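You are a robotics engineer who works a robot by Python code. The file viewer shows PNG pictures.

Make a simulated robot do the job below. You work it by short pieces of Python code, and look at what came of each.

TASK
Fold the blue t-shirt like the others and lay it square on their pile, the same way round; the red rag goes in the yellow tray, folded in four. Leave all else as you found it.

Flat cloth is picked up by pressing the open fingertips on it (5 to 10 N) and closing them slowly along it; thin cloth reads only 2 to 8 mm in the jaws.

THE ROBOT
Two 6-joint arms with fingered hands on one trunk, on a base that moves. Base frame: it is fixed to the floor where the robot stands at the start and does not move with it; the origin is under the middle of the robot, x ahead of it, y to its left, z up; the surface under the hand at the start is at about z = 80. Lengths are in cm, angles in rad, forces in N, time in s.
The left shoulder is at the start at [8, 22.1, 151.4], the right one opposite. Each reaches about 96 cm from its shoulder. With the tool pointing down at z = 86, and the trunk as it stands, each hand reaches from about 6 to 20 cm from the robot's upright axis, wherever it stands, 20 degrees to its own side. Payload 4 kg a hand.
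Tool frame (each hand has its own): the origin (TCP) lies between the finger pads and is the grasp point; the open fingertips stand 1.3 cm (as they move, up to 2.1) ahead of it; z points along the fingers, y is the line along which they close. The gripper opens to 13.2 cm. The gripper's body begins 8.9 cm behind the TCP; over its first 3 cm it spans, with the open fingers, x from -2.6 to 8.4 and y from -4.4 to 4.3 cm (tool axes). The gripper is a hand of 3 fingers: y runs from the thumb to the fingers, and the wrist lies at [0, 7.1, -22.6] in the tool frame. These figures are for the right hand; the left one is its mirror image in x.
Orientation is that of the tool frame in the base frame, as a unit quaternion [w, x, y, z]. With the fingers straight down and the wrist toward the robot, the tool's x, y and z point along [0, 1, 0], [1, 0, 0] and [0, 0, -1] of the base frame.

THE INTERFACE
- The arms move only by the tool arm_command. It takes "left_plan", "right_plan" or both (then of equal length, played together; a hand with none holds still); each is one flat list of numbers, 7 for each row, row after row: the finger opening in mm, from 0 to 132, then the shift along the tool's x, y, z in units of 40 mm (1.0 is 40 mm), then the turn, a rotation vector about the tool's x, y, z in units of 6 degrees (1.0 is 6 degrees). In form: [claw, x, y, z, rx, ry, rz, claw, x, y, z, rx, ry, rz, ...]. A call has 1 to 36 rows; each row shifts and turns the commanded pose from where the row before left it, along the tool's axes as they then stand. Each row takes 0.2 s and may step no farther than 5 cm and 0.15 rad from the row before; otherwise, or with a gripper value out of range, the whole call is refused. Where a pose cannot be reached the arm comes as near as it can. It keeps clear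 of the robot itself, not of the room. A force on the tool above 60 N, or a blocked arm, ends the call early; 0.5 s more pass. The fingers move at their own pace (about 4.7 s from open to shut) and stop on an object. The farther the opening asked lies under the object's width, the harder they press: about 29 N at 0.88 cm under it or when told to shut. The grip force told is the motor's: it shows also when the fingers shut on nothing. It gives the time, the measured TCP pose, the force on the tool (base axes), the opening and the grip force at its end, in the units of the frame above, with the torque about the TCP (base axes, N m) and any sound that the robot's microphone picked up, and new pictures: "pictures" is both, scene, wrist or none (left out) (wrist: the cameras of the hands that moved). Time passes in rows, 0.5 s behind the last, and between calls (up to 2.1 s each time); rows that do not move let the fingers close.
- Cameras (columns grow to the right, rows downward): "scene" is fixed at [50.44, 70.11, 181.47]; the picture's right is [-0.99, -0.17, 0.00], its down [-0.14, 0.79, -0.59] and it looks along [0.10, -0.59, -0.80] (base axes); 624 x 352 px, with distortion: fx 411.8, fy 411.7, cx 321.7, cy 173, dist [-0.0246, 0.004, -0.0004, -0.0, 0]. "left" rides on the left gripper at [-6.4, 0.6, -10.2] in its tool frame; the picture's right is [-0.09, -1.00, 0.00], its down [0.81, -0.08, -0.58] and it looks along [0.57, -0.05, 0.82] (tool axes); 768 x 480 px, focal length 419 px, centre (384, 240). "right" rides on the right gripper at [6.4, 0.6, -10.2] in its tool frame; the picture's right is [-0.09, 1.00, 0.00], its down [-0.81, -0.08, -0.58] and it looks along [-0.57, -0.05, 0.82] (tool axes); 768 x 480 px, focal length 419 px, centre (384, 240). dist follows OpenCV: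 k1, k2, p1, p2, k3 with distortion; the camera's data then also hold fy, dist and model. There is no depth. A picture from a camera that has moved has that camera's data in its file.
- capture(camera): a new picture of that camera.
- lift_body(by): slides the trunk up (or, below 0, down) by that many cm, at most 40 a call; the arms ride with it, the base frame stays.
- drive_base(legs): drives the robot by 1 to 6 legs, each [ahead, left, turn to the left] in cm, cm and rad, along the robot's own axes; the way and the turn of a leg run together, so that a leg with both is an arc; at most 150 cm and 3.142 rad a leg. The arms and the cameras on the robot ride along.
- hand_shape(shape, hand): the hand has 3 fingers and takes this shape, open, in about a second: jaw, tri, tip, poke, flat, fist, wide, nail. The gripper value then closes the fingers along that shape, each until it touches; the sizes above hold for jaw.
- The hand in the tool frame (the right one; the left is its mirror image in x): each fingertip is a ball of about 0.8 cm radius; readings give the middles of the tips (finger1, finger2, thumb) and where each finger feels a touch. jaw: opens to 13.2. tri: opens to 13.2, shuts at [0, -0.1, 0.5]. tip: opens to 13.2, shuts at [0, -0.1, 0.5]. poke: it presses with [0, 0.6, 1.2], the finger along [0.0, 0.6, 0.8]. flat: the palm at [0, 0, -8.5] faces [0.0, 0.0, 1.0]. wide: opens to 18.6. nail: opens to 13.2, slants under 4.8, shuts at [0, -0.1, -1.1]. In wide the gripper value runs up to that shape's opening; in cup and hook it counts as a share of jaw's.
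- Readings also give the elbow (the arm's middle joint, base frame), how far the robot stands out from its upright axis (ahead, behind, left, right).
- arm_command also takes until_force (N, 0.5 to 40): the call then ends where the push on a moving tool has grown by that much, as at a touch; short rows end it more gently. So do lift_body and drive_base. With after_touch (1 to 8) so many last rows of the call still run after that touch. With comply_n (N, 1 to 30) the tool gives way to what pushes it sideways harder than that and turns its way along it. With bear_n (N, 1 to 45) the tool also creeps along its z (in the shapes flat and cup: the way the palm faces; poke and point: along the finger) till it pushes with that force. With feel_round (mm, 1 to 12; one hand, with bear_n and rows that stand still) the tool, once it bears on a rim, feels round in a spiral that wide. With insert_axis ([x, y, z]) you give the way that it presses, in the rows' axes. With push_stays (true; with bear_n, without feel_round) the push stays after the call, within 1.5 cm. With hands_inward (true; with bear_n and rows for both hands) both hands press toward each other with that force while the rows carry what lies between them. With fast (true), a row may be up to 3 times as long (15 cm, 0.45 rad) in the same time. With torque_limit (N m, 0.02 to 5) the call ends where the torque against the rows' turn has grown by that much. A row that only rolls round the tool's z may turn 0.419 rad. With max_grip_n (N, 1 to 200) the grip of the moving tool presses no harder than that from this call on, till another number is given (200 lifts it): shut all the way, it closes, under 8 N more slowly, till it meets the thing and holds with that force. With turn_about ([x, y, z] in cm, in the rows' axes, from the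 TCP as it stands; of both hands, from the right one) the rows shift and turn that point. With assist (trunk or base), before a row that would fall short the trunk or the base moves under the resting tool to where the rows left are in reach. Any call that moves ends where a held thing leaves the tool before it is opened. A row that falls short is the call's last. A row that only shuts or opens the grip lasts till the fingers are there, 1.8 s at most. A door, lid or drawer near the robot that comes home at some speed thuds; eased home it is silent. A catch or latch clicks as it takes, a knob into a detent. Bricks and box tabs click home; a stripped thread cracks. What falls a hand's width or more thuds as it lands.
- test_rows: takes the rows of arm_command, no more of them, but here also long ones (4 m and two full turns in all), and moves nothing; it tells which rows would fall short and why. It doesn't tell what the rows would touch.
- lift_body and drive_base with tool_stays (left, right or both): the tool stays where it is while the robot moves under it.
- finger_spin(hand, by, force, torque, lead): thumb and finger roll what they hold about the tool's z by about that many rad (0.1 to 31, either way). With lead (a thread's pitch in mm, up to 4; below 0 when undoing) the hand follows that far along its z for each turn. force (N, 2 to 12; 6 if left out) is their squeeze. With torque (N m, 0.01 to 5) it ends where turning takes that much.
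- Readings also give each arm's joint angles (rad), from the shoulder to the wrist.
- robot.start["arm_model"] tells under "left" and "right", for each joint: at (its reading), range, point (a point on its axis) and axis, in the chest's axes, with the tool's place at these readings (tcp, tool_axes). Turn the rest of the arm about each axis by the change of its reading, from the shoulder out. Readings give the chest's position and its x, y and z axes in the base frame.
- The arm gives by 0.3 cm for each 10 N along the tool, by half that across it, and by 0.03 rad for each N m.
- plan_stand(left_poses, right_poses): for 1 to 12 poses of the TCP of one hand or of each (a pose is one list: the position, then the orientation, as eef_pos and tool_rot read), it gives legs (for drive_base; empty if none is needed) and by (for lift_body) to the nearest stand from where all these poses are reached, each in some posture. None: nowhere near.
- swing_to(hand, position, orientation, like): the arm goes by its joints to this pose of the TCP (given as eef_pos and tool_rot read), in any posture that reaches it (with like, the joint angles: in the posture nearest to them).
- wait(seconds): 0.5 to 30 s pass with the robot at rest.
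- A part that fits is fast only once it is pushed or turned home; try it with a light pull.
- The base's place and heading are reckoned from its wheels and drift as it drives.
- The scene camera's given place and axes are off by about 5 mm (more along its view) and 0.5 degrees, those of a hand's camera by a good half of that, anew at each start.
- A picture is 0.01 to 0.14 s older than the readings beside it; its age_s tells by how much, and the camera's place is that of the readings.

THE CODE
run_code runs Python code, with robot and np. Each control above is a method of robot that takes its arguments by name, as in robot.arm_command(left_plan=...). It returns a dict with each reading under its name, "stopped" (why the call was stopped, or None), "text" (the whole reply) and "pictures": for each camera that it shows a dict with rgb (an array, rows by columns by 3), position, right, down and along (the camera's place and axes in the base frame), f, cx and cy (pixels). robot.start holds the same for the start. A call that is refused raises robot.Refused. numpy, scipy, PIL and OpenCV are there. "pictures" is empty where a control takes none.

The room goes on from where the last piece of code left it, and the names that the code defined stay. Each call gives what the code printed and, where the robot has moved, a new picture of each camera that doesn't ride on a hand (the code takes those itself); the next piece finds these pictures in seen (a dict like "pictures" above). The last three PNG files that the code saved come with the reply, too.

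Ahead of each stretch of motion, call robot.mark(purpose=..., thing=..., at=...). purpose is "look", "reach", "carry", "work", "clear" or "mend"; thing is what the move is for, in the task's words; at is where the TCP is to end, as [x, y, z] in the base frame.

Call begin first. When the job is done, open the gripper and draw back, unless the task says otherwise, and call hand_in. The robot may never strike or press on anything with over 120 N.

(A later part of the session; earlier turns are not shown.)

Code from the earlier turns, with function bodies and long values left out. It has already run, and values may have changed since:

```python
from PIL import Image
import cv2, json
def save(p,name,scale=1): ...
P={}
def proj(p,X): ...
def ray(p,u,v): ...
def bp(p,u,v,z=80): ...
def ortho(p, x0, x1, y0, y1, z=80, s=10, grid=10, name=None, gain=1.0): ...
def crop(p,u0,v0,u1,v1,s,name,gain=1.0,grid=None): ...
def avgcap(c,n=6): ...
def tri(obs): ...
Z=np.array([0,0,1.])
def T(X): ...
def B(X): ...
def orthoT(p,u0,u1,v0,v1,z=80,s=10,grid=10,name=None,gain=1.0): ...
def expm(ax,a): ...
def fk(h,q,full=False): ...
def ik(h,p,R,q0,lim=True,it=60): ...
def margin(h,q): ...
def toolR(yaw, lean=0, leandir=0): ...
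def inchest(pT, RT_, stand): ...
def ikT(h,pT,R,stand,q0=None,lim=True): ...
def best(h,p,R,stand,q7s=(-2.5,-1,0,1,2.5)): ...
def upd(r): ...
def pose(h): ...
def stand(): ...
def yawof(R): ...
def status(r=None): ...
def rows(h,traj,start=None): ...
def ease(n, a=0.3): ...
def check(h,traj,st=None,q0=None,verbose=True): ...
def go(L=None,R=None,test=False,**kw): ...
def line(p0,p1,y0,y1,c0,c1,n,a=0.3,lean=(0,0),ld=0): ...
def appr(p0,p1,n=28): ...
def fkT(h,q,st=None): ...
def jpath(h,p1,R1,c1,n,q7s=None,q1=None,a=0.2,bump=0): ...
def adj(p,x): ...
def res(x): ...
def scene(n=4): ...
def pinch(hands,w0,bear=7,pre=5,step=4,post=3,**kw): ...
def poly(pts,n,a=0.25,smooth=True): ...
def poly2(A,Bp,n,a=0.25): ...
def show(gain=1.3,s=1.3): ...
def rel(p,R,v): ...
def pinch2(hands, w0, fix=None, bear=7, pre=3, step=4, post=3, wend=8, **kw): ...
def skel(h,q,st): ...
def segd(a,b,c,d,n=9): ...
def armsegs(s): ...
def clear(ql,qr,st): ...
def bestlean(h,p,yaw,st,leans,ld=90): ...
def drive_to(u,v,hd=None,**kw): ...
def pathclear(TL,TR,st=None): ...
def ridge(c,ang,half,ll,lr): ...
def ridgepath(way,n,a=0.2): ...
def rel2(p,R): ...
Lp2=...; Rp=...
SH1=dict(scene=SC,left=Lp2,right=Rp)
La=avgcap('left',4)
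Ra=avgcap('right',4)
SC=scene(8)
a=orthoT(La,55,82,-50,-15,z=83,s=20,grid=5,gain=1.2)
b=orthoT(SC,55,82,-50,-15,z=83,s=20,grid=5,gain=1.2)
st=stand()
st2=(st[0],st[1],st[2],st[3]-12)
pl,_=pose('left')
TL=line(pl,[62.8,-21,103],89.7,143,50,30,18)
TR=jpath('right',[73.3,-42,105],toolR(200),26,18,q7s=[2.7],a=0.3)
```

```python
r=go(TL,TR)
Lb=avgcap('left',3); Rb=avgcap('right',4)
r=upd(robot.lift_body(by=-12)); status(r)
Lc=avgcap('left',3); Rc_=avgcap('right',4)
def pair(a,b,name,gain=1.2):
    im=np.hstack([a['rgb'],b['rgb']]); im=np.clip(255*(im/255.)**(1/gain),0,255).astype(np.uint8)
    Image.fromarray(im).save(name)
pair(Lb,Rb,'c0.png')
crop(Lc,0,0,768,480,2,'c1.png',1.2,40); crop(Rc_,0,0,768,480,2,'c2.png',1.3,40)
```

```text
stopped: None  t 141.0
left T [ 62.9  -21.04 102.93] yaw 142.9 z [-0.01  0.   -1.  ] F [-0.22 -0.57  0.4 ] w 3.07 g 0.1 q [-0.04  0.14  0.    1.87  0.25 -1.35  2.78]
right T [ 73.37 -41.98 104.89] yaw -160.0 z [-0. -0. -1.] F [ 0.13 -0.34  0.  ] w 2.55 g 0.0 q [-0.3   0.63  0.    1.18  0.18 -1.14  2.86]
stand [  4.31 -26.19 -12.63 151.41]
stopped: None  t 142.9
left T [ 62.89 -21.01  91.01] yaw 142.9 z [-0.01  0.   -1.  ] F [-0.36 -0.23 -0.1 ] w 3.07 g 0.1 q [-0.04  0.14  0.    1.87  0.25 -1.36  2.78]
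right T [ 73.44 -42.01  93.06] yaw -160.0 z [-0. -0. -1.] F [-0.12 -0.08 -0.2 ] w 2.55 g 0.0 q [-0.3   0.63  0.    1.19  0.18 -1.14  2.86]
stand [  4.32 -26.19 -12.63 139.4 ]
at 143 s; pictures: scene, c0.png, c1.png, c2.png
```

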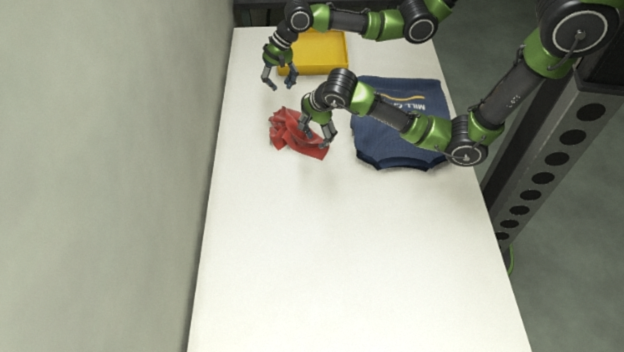

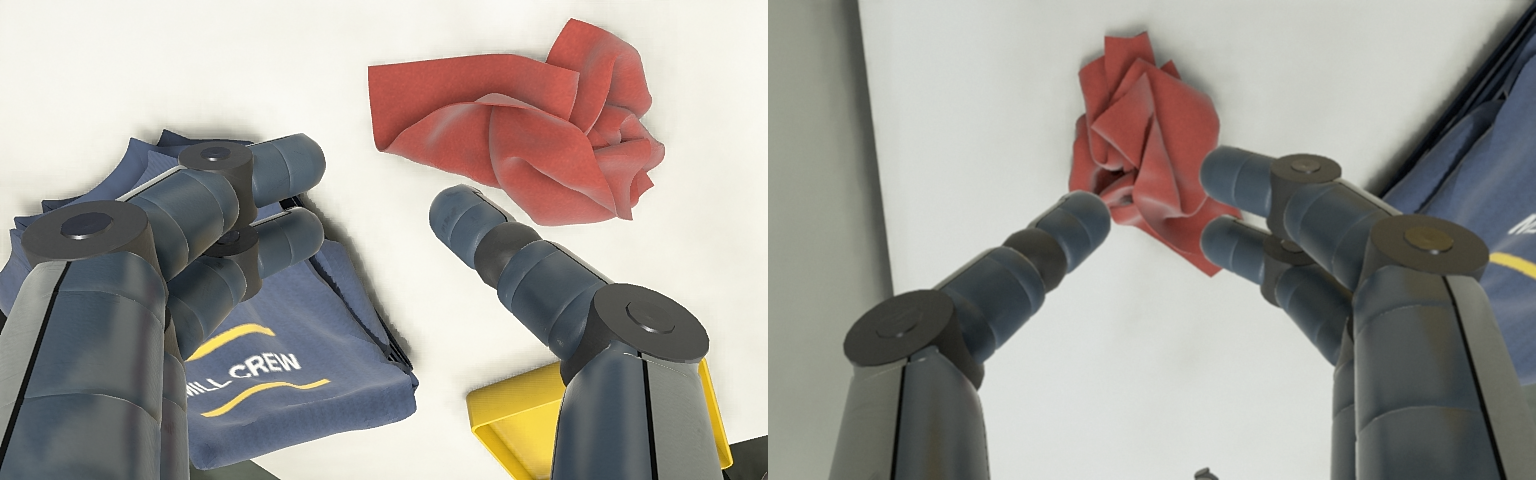

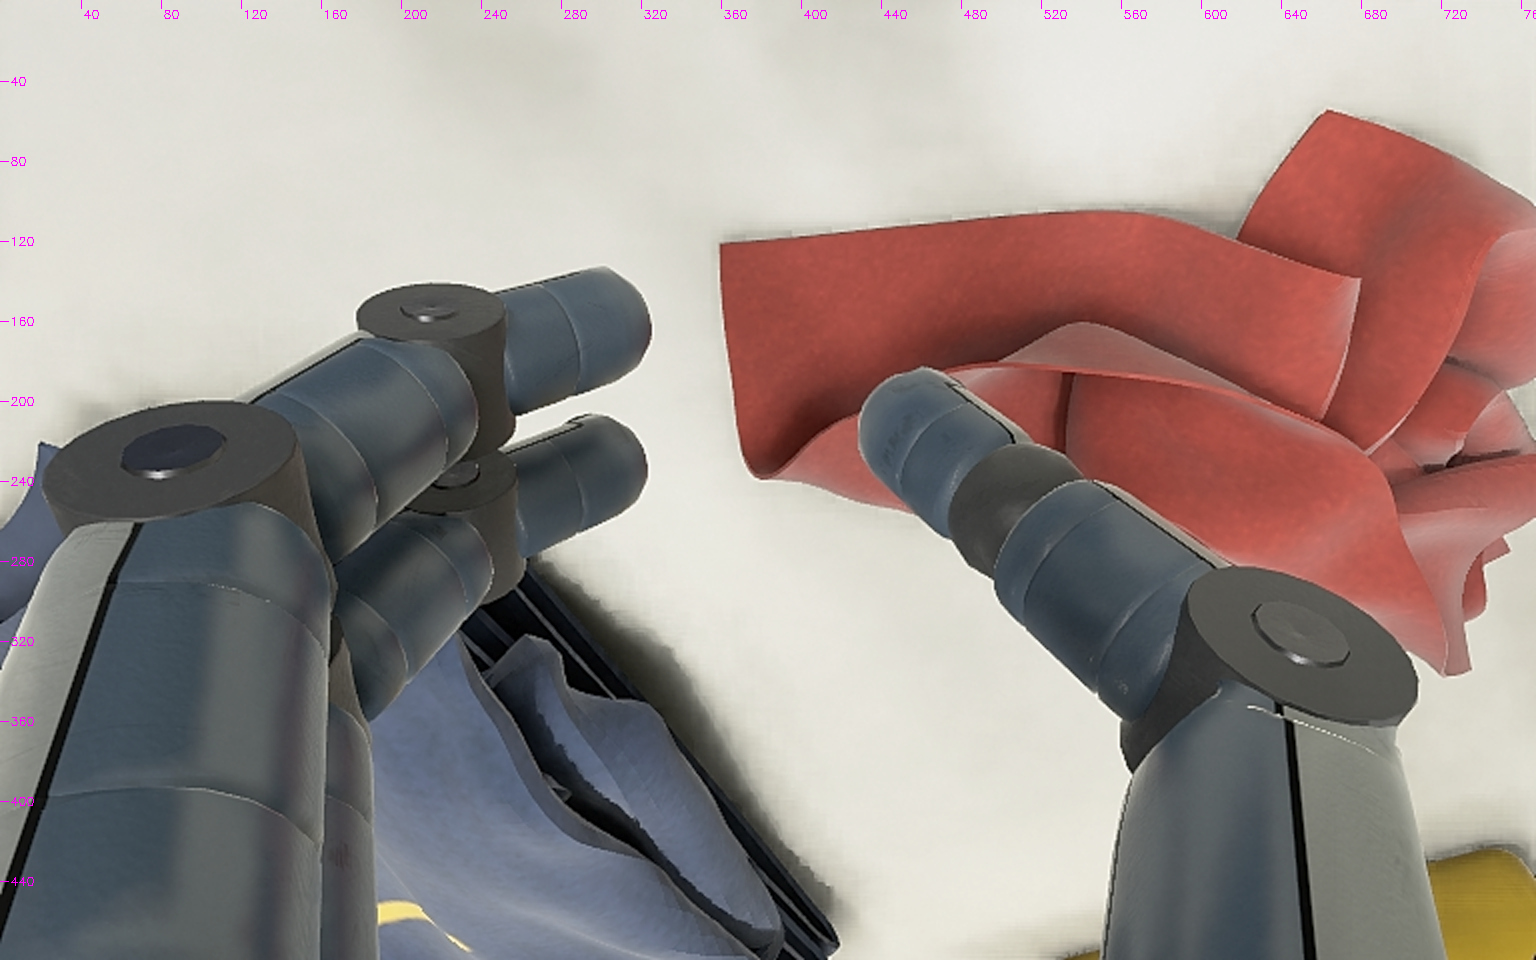

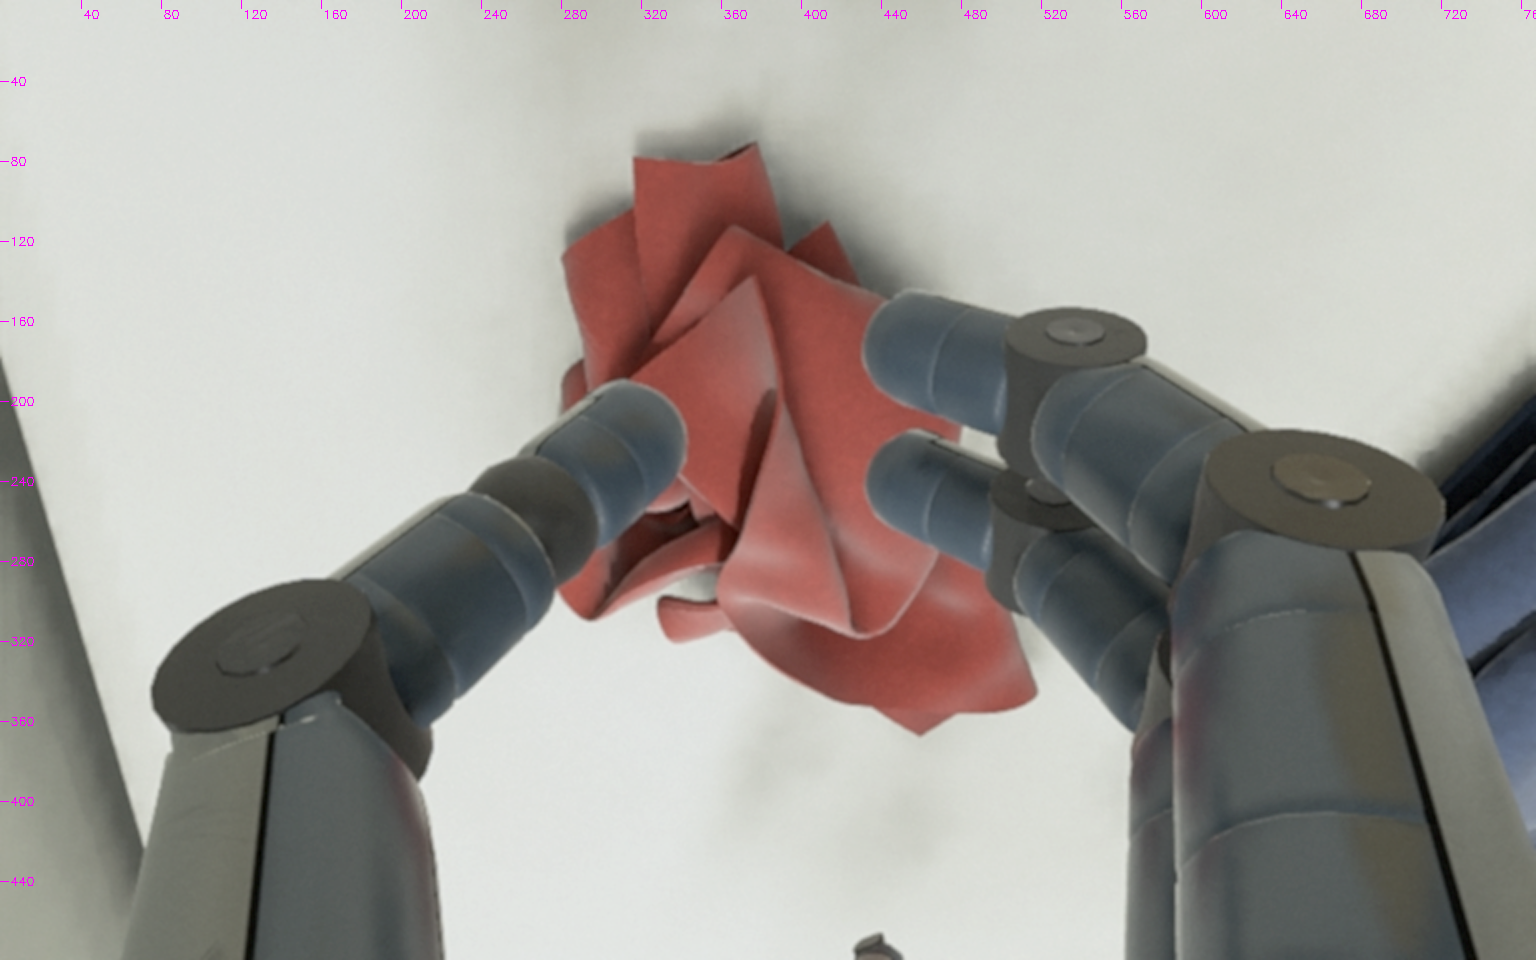

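```python
crop(Rc_,270,60,480,290,5,'c1.png',1.5,20); crop(Rb,280,20,470,200,6,'c2.png',1.5,20); crop(Lb,480,10,690,240,5,'c3.png',1.3,20)
for nm,obs in [('C',[(Rc_,377,137),(La,531,40.5),(Lb,632,220)]),('C2',[(Rc_,377,137),(Rb,377,71)]),('t2',[(Rc_,366,113),(Rb,372,58)]),('t3',[(Rc_,316,78),(Rb,336,36)]),('t4',[(Rc_,378,71),(Rb,380,31)]),('t5',[(Rc_,413,110),(Rb,403,60)]),('A',[(Lc,359.5,121.5),(Lb,368,67),(Rc_,460,367)]),('B',[(Lc,664,55),(Lb,571,18)]),('tip',[(Lc,680,138),(Lb,579,72)])]:
    X,e=tri(obs); print(nm,T(X),np.round(e,2))
print([T(bp(Lc,u,v,80.3)) for u,v in [(359.5,121.5),(368,222),(450,113),(540,105)]])
```

```text
C [ 73.64 -41.12  84.58] [0.11 0.16 0.08]
C2 [ 73.66 -41.54  85.62] [0.04 0.04]
t2 [ 74.2  -41.84  83.74] [0.05 0.05]
t3 [ 76.98 -42.18  81.47] [0.01 0.01]
t4 [ 74.02 -43.34  81.64] [0.05 0.05]
t5 [ 71.77 -41.79  81.22] [0. 0.]
A [ 61.2  -21.13  79.96] [0.05 0.03 0.06]
B [ 75.06 -25.78  80.31] [0.01 0.01]
tip [ 73.77 -28.38  83.17] [0.02 0.02]
[array([ 61.32, -21.  ,  80.3 ]), array([ 58.39, -26.32,  80.3 ]), array([ 65.43, -23.02,  80.3 ]), array([ 69.4 , -24.99,  80.3 ])]
at 143 s; pictures: c1.png, c2.png, c3.png
```

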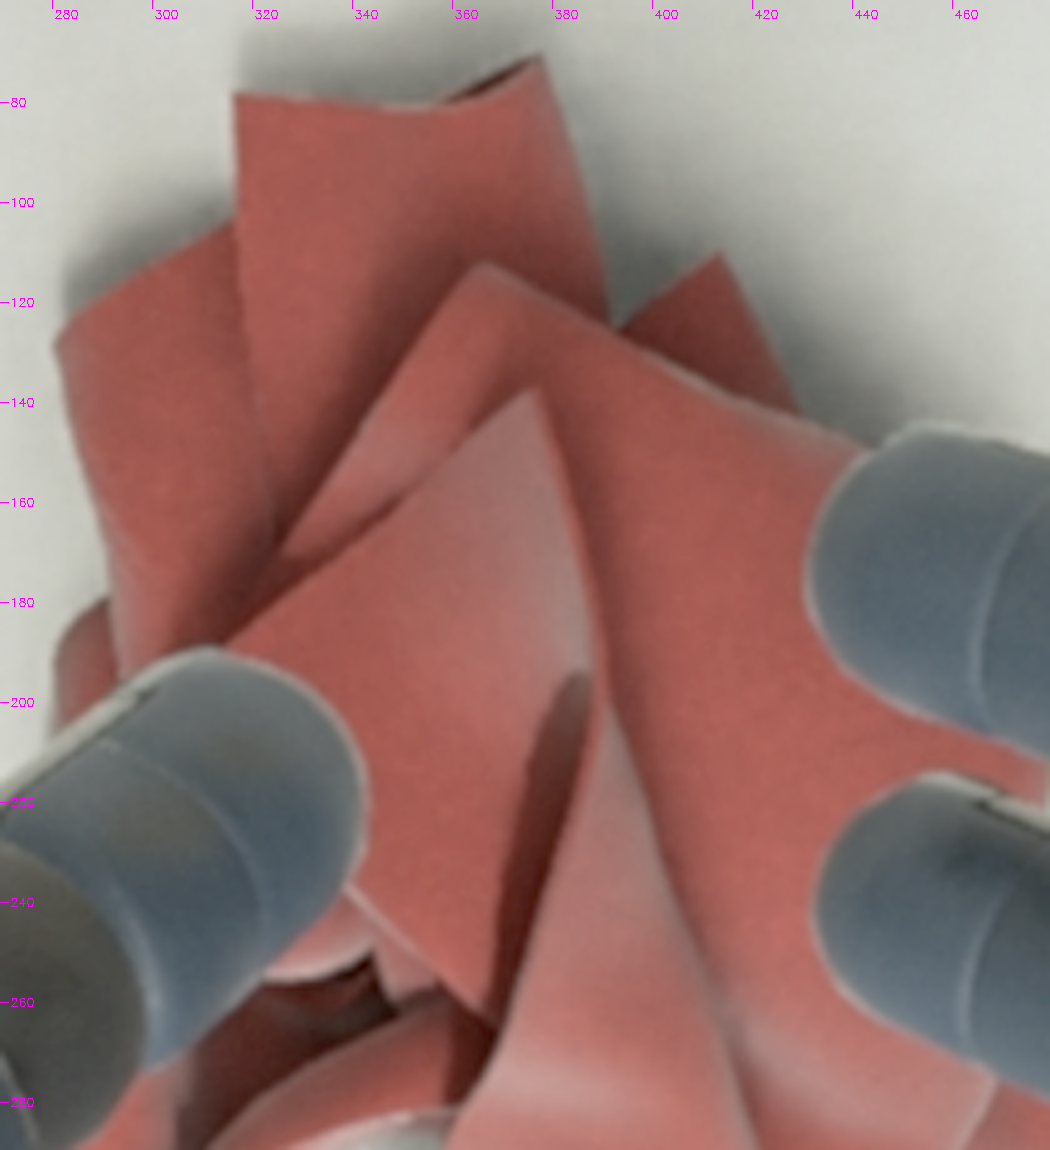

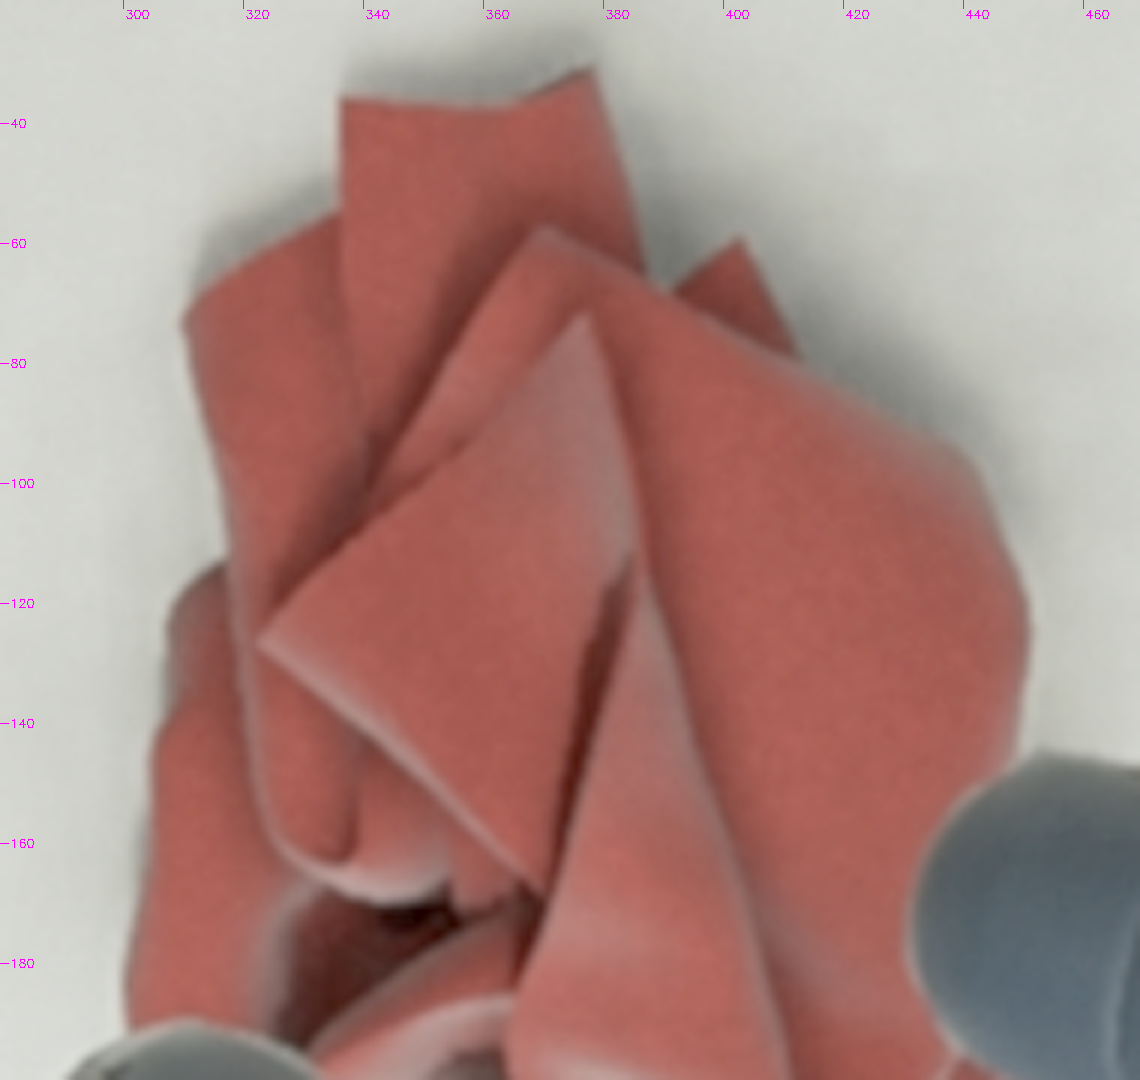

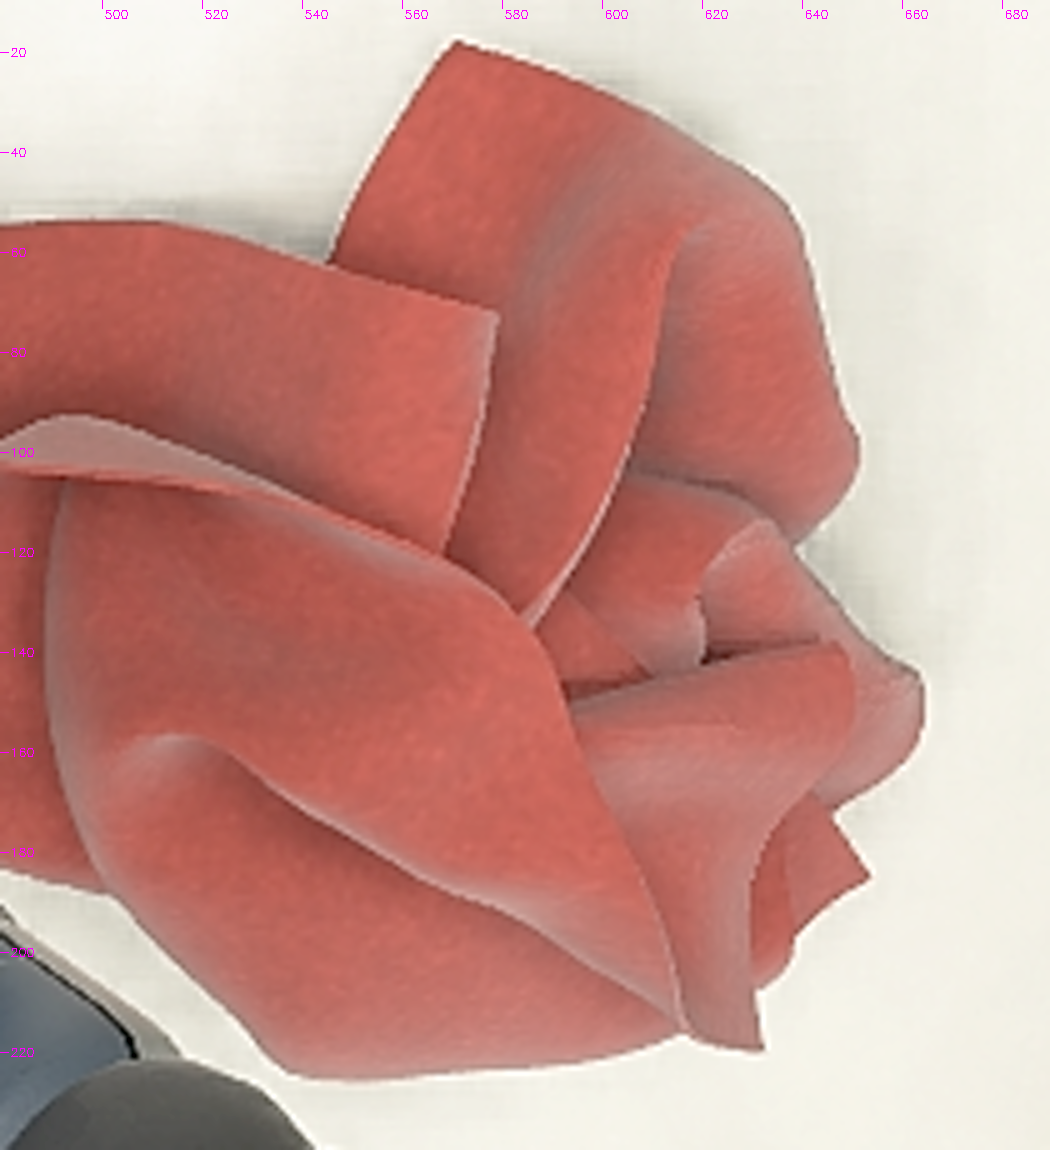

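```python
def curve3d(p1,c1,p2,c2):
    c2=np.array(c2,float); d=np.r_[0,np.cumsum(np.linalg.norm(np.diff(c2,axis=0),axis=1))]
    s=np.linspace(0,d[-1],120); cc=np.stack([np.interp(s,d,c2[:,0]),np.interp(s,d,c2[:,1])],1)
    for a in c1:
        o=[tri([(p1,*a),(p2,*b)]) for b in cc]; i=int(np.argmin([x[1][0] for x in o])); print('  ',a,T(o[i][0]),round(o[i][1][0],2),cc[i])
print('edge3'); curve3d(Rb,[(370,80),(360,91),(345,104),(335,114),(323,127)],Lb,[(632,220),(630,200),(630,185),(636,173),(646,160),(651,148),(648,138)])
print('edge3 La'); curve3d(Rb,[(370,80),(360,91),(345,104)],La,[(531,40.5),(515,30),(500,20),(490,10),(483,0)])
print('edge2'); curve3d(Rb,[(380,83),(383,98),(386,112),(378,140),(371,168)],La,[(531,40.5),(522,48),(505,59),(490,65),(450,62),(410,55),(380,50)])
print('t2 fold'); curve3d(Rb,[(390,68),(410,80),(438,94)],La,[(526,46),(520,62),(505,85),(480,120),(465,133)])
print('ridge'); curve3d(Rb,[(390,120),(397,145),(404,170)],La,[(490,65),(445,82),(415,98),(360,119)])
```

```text
edge3
   (370, 80) [ 73.95 -40.46  84.09] 0.0 [630.82 208.18]
   (360, 91) [ 74.46 -39.34  83.4 ] 0.0 [630.  190.4]
   (345, 104) [ 75.34 -38.07  83.25] 0.0 [636.75 172.02]
   (335, 114) [ 75.92 -37.25  83.6 ] 0.0 [644.45 162.02]
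   (323, 127) [ 76.64 -35.94  83.4 ] 0.0 [649.28 142.27]
edge3 La
   (370, 80) [ 73.97 -40.55  84.46] 0.0 [523.86  35.81]
   (360, 91) [ 74.46 -39.4   83.62] 0.0 [503.83  22.56]
   (345, 104) [ 75.34 -38.11  83.36] 0.0 [485.45   3.5 ]
edge2
   (380, 83) [ 73.24 -40.54  84.51] 0.0 [520.6   48.91]
   (383, 98) [ 72.82 -39.74  85.06] 0.01 [508.24  56.9 ]
   (386, 112) [ 72.36 -38.86  85.15] 0.0 [492.43  64.03]
   (378, 140) [ 72.49 -37.1   86.25] 0.0 [467.26  63.29]
   (371, 168) [ 72.32 -34.11  84.69] 0.0 [414.32  55.76]
t2 fold
   (390, 68) [ 72.7  -41.33  82.82] 0.0 [523.15  53.61]
   (410, 80) [ 71.   -40.86  82.67] 0.01 [508.63  79.44]
   (438, 94) [ 68.46 -40.16  81.61] 0.0 [486.82 110.45]
ridge
   (390, 120) [ 71.89 -38.22  84.69] 0.01 [478.92  69.19]
   (397, 145) [ 70.76 -36.26  84.13] 0.01 [443.54  82.78]
   (404, 170) [ 69.69 -34.47  84.39] 0.0 [414.23  98.29]
at 143 s; pictures: none, as the robot has not moved
```

```python
crop(Lb,350,40,560,200,6,'c1.png',1.3,20)
print('edge2 near A'); curve3d(La,[(297,200),(290,185),(286,150),(290,122),(302,103),(318,86),(345,60)],Lb,[(378,150),(392,143),(405,128),(425,113),(450,104),(475,101),(495,104),(530,108),(565,122)])
print('vs Lc'); curve3d(Lb,[(392,143),(405,128),(425,113),(450,104),(475,101)],SC,[(328.5,143),(322,143.5),(312,144),(305,143),(298,139),(290,132)])
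A0=np.array([61.3,-21.05,0]); e1=np.array([np.cos(np.radians(-26)),np.sin(np.radians(-26)),0]); e2=np.array([np.cos(np.radians(-116)),np.sin(np.radians(-116)),0])
tcp=A0+2.8*e1+1.7*e2+Z*81.4; R=toolR(147)
tips=[tcp+R@np.array(t) for t in [(-1.2,2.3,1.2),(1.2,2.3,1.2),(0,-2.3,1.2)]]
print(tcp,tips)
def overlay(p,pts,name,box,s=4):
    q=dict(p); im=p['rgb'].copy(); u0,v0,u1,v1=box
    im=cv2.resize(np.ascontiguousarray(im[v0:v1,u0:u1]),None,fx=s,fy=s,interpolation=cv2.INTER_CUBIC)
    for X in pts:
        uv=proj(p,B(X)); d=np.linalg.norm(B(X)-p['position']); cv2.circle(im,(int((uv[0]-u0+.5)*s),int((uv[1]-v0+.5)*s)),int(0.8*p['f']/d*s),(0,255,0),1)
    Image.fromarray(im).save(name)
overlay(Lc,tips,'c2.png',(320,70,620,280))
tc=np.array([73.5,-39.6,84.7]); R=toolR(200)
overlay(Rc_,[tc+R@np.array(t) for t in [(-1.2,2.1,0.45),(1.2,2.1,0.45),(0,-2.1,0.4),(0,0,0.4)]],'c3.png',(260,60,500,290))
```

```text
edge2 near A
   (297, 200) [ 60.3  -26.26  82.59] 0.02 [393.05 141.78]
   (290, 185) [ 61.59 -25.78  82.63] 0.03 [404.36 128.74]
   (286, 150) [ 64.69 -25.67  82.98] 0.02 [441.16 107.18]
   (290, 122) [ 67.6  -26.42  84.96] 0.0 [488.6  103.04]
   (302, 103) [ 69.18 -27.38  85.76] 0.01 [519.44 106.79]
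   (318, 86) [ 70.96 -28.67  88.1 ] 0.02 [565. 122.]
   (345, 60) [ 71.64 -30.05  85.25] 0.22 [565. 122.]
vs Lc
   (392, 143) [ 60.08 -26.48  82.06] 0.01 [325.67 143.22]
   (405, 128) [ 61.67 -25.68  82.91] 0.01 [320.7  143.56]
   (425, 113) [ 63.53 -25.34  83.28] 0.02 [314.67 143.87]
   (450, 104) [ 65.31 -25.83  82.93] 0.0 [309.01 143.57]
   (475, 101) [ 66.92 -26.7   82.55] 0.01 [303.89 142.37]
[ 63.07 -23.81  81.4 ] [array([ 61.8 , -21.55,  80.2 ]), array([ 60.49, -23.56,  80.2 ]), array([ 65.  , -25.06,  80.2 ])]
at 143 s; pictures: c1.png, c2.png, c3.png
```

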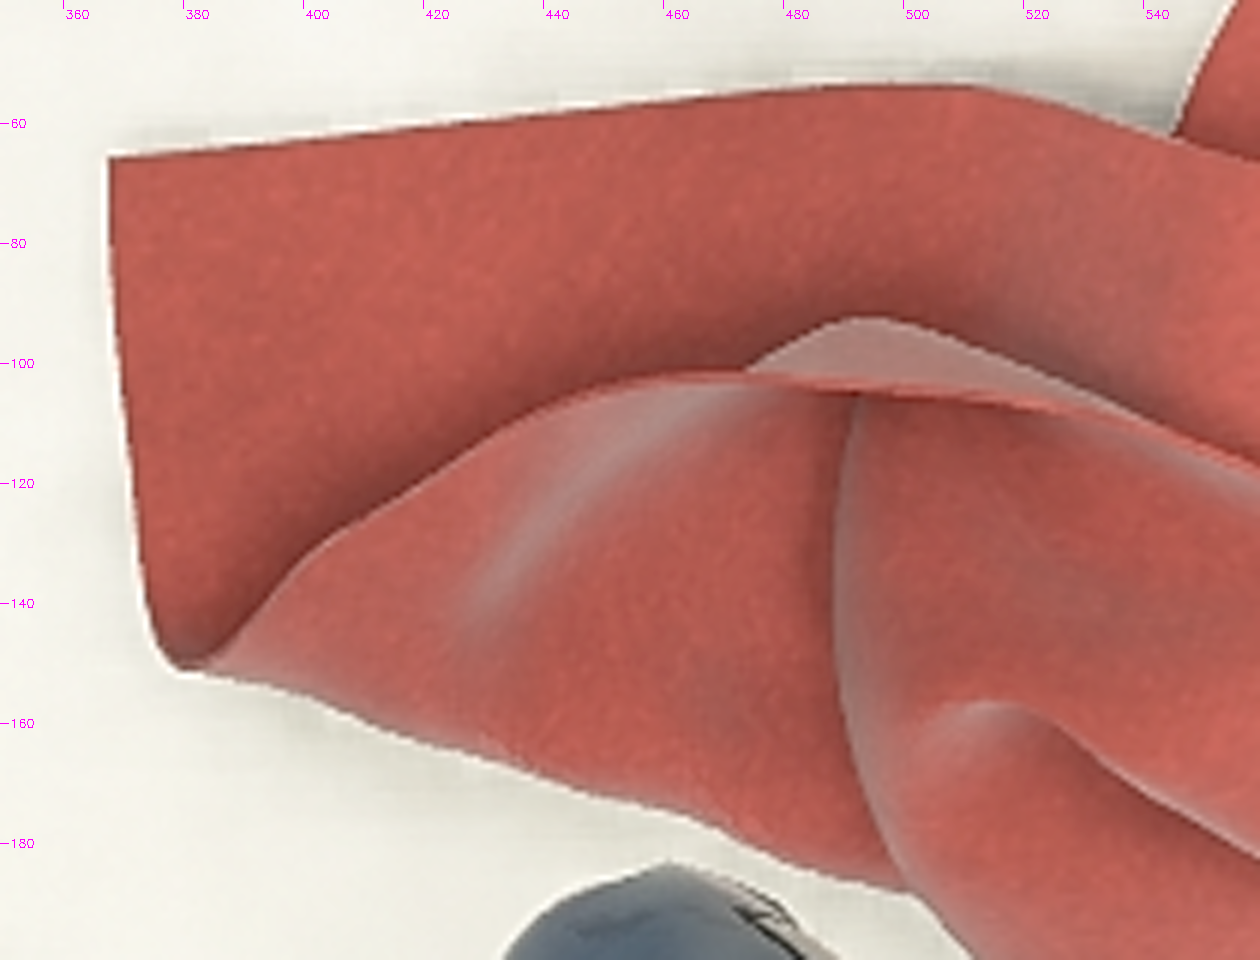

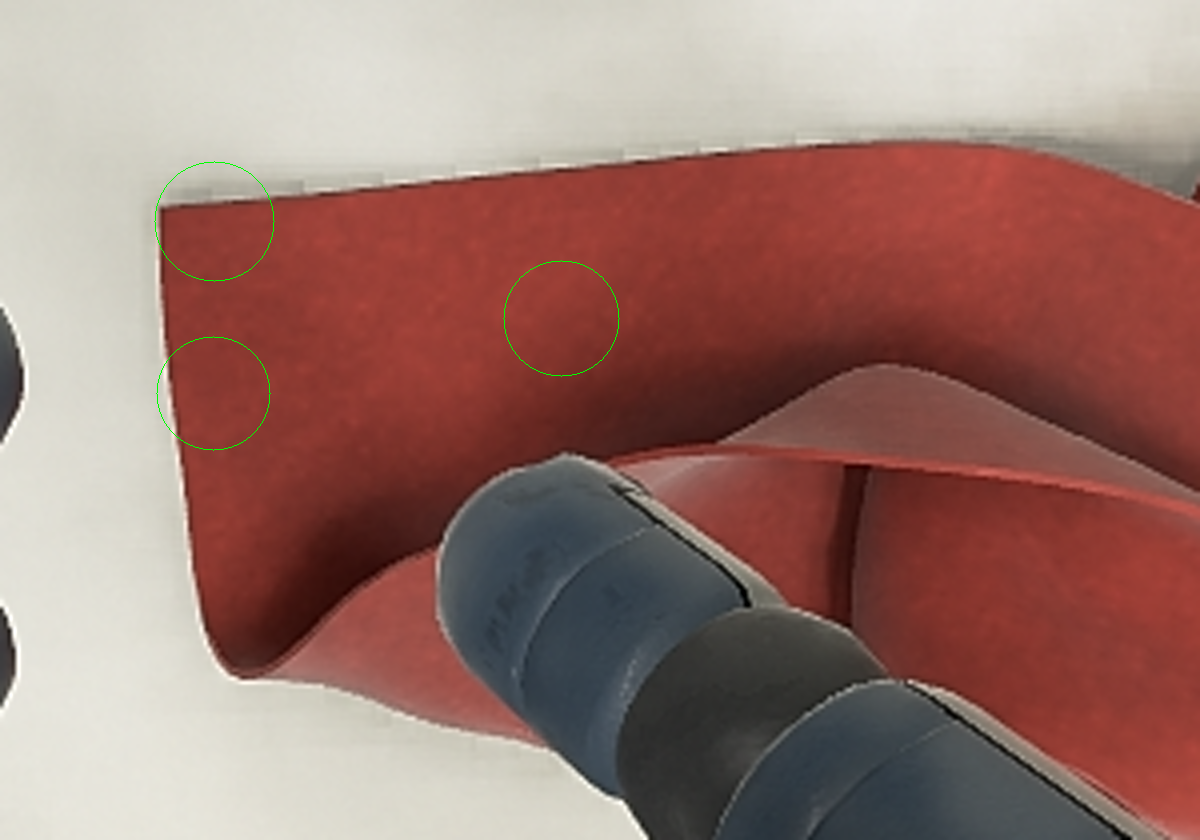

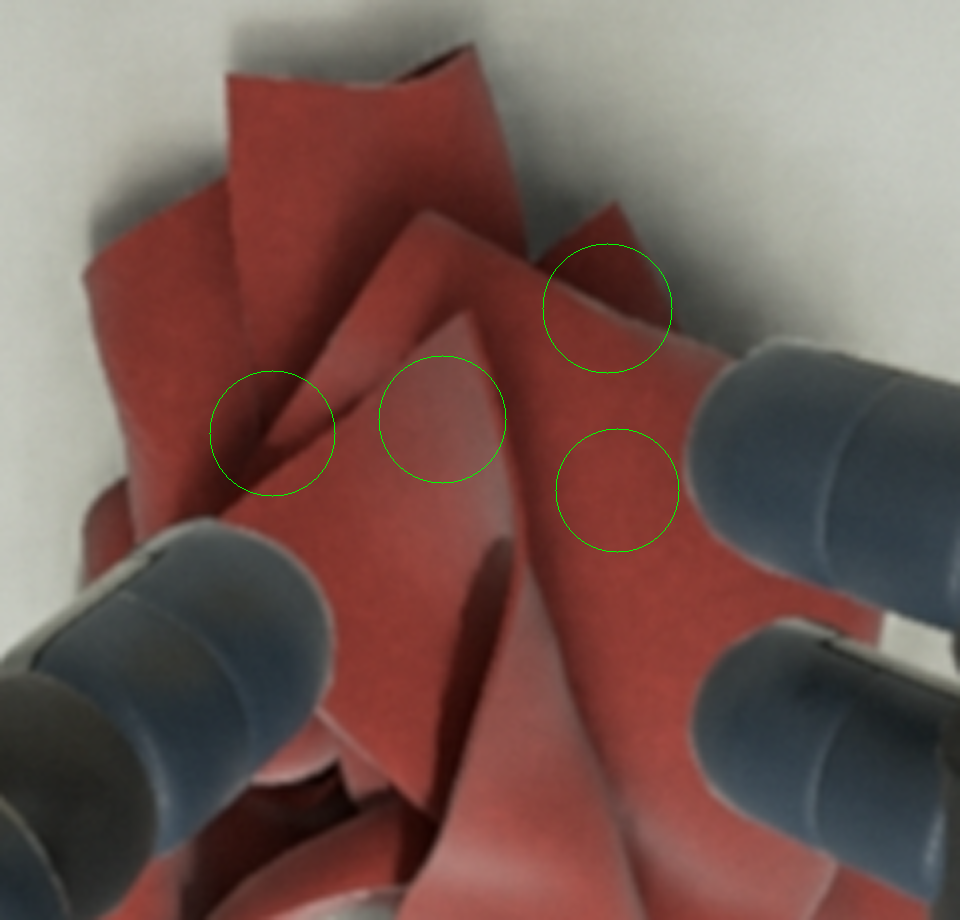

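```python
pl,_=pose('left'); pr,_=pose('right')
tA=A0+2.8*e1+1.75*e2
W=poly([[*pl,143],[tA[0]+0.6,tA[1]+2.4,85,146],[tA[0]+0.5,tA[1]+2.0,82.4,147]],10,0.3)
TL=[(p[:3],toolR(p[3]),30) for p in W]
W=poly([pr,[73.4,-39.4,88],[73.35,-39.1,84.65]],10,0.3)
TR=[(p,toolR(200),26) for p in W]
check('left',TL); check('right',TR)
r=go(TL,TR,pictures='wrist')
Rd=avgcap('right',4); crop(Rd,200,60,580,360,3,'c1.png',1.4,20); crop(P['left'],200,60,680,360,2.5,'c2.png',1.3,20)
```

```text
left maxerr 0.01 at 8 min margin 0.19 at 9 max dq 0.03 step 1.11 turn 0.010 q end [-0.06  0.11  0.    1.64  0.22 -1.08  2.81]
right maxerr 0.00 at 9 min margin 0.13 at 4 max dq 0.04 step 1.17 turn 0.004 q end [-0.35  0.65  0.    0.89  0.18 -0.86  2.86]
stopped: None  t 145.2
left T [ 63.57 -21.89  82.32] yaw 147.1 z [ 0.  0. -1.] F [-0.51  0.01  0.8 ] w 3.07 g 0.1 q [-0.07  0.11  0.    1.65  0.21 -1.08  2.82]
right T [ 73.3  -39.07  84.56] yaw -160.0 z [ 0. -0. -1.] F [ 0.11 -0.43  0.3 ] w 2.55 g 0.1 q [-0.35  0.63  0.    0.93  0.18 -0.88  2.86]
stand [  4.27 -26.18 -12.63 139.42]
at 145 s; pictures: scene, c1.png, c2.png
```

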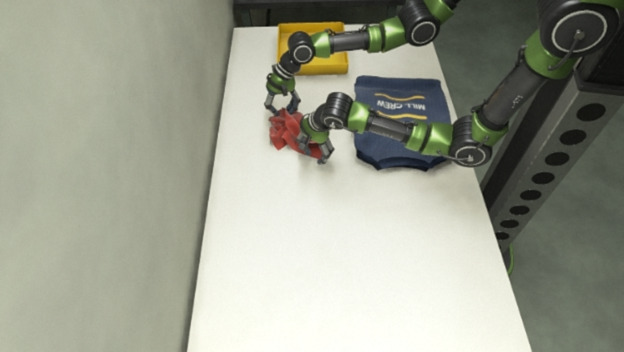

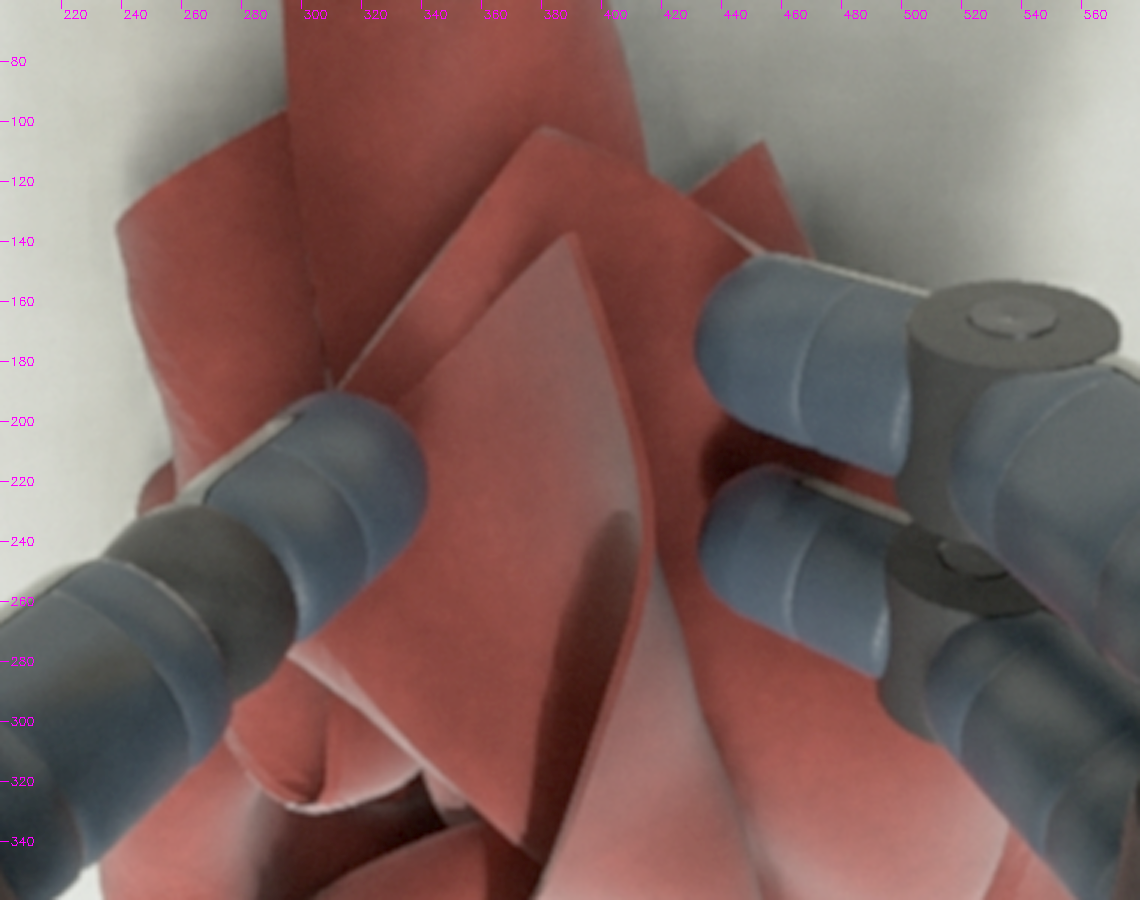

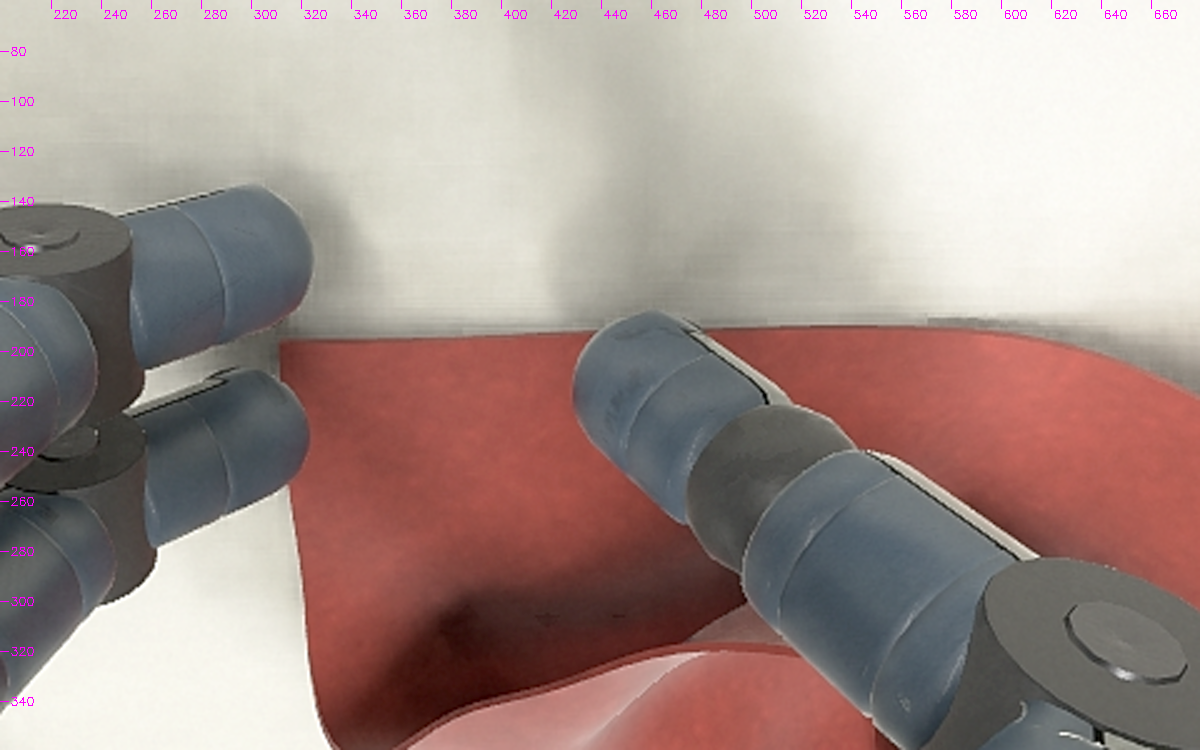

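```python
A1=T(bp(P['left'],311,196,80.15)); print(A1,T(bp(P['left'],500,191,80.15)),T(bp(P['left'],320,290,80.15)))
A1[2]=0
tA=A1+3.1*e1+1.8*e2; print(tA)
pl,_=pose('left'); pr,Rr_=pose('right')
TL=line(pl,[tA[0],tA[1],81.8],147,147,30,30,9)
TR=[(pr,Rr_,c) for c in [22,18,14,10,6,0,0,0,0]]
r=go(TL,TR,pictures='wrist')
crop(P['right'],200,60,580,360,3,'c1.png',1.4,20); crop(P['left'],200,60,680,360,2.5,'c2.png',1.3,20)
r=pinch2(['left'],30,bear=6,pre=3,step=3.5)
crop(P['left'],200,60,680,360,2.5,'c3.png',1.3,20)
```

```text
[ 61.22 -21.05  80.15] [ 66.89 -23.8   80.15] [ 59.22 -24.74  80.15]
[ 63.22 -24.03   0.  ]
stopped: None  t 147.6
left T [ 63.23 -24.06  81.77] yaw 147.1 z [ 0. -0. -1.] F [-0.57  0.22  0.2 ] w 3.07 g 0.0 q [-0.12  0.11  0.    1.62  0.17 -1.05  2.87]
right T [ 73.33 -39.11  84.53] yaw -160.0 z [ 0. -0. -1.] F [-0.18 -0.37  0.4 ] w 0.81 g 29.2 q [-0.35  0.63  0.    0.93  0.18 -0.88  2.86]
stand [  4.27 -26.18 -12.63 139.42]
stopped: None  t 152.6
left T [ 63.22 -24.06  81.2 ] yaw 147.1 z [ 0. -0. -1.] F [-1.38 -0.22  5.4 ] w 0.52 g 29.0 q [-0.12  0.11  0.    1.6   0.18 -1.04  2.87]
right T [ 73.29 -39.12  84.55] yaw -160.0 z [ 0. -0. -1.] F [ 0.06 -0.22  0.2 ] w 0.81 g 28.3 q [-0.35  0.63  0.    0.93  0.18 -0.87  2.86]
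stand [  4.17 -26.18 -12.63 139.42]
at 153 s; pictures: scene, c1.png, c2.png, c3.png
```

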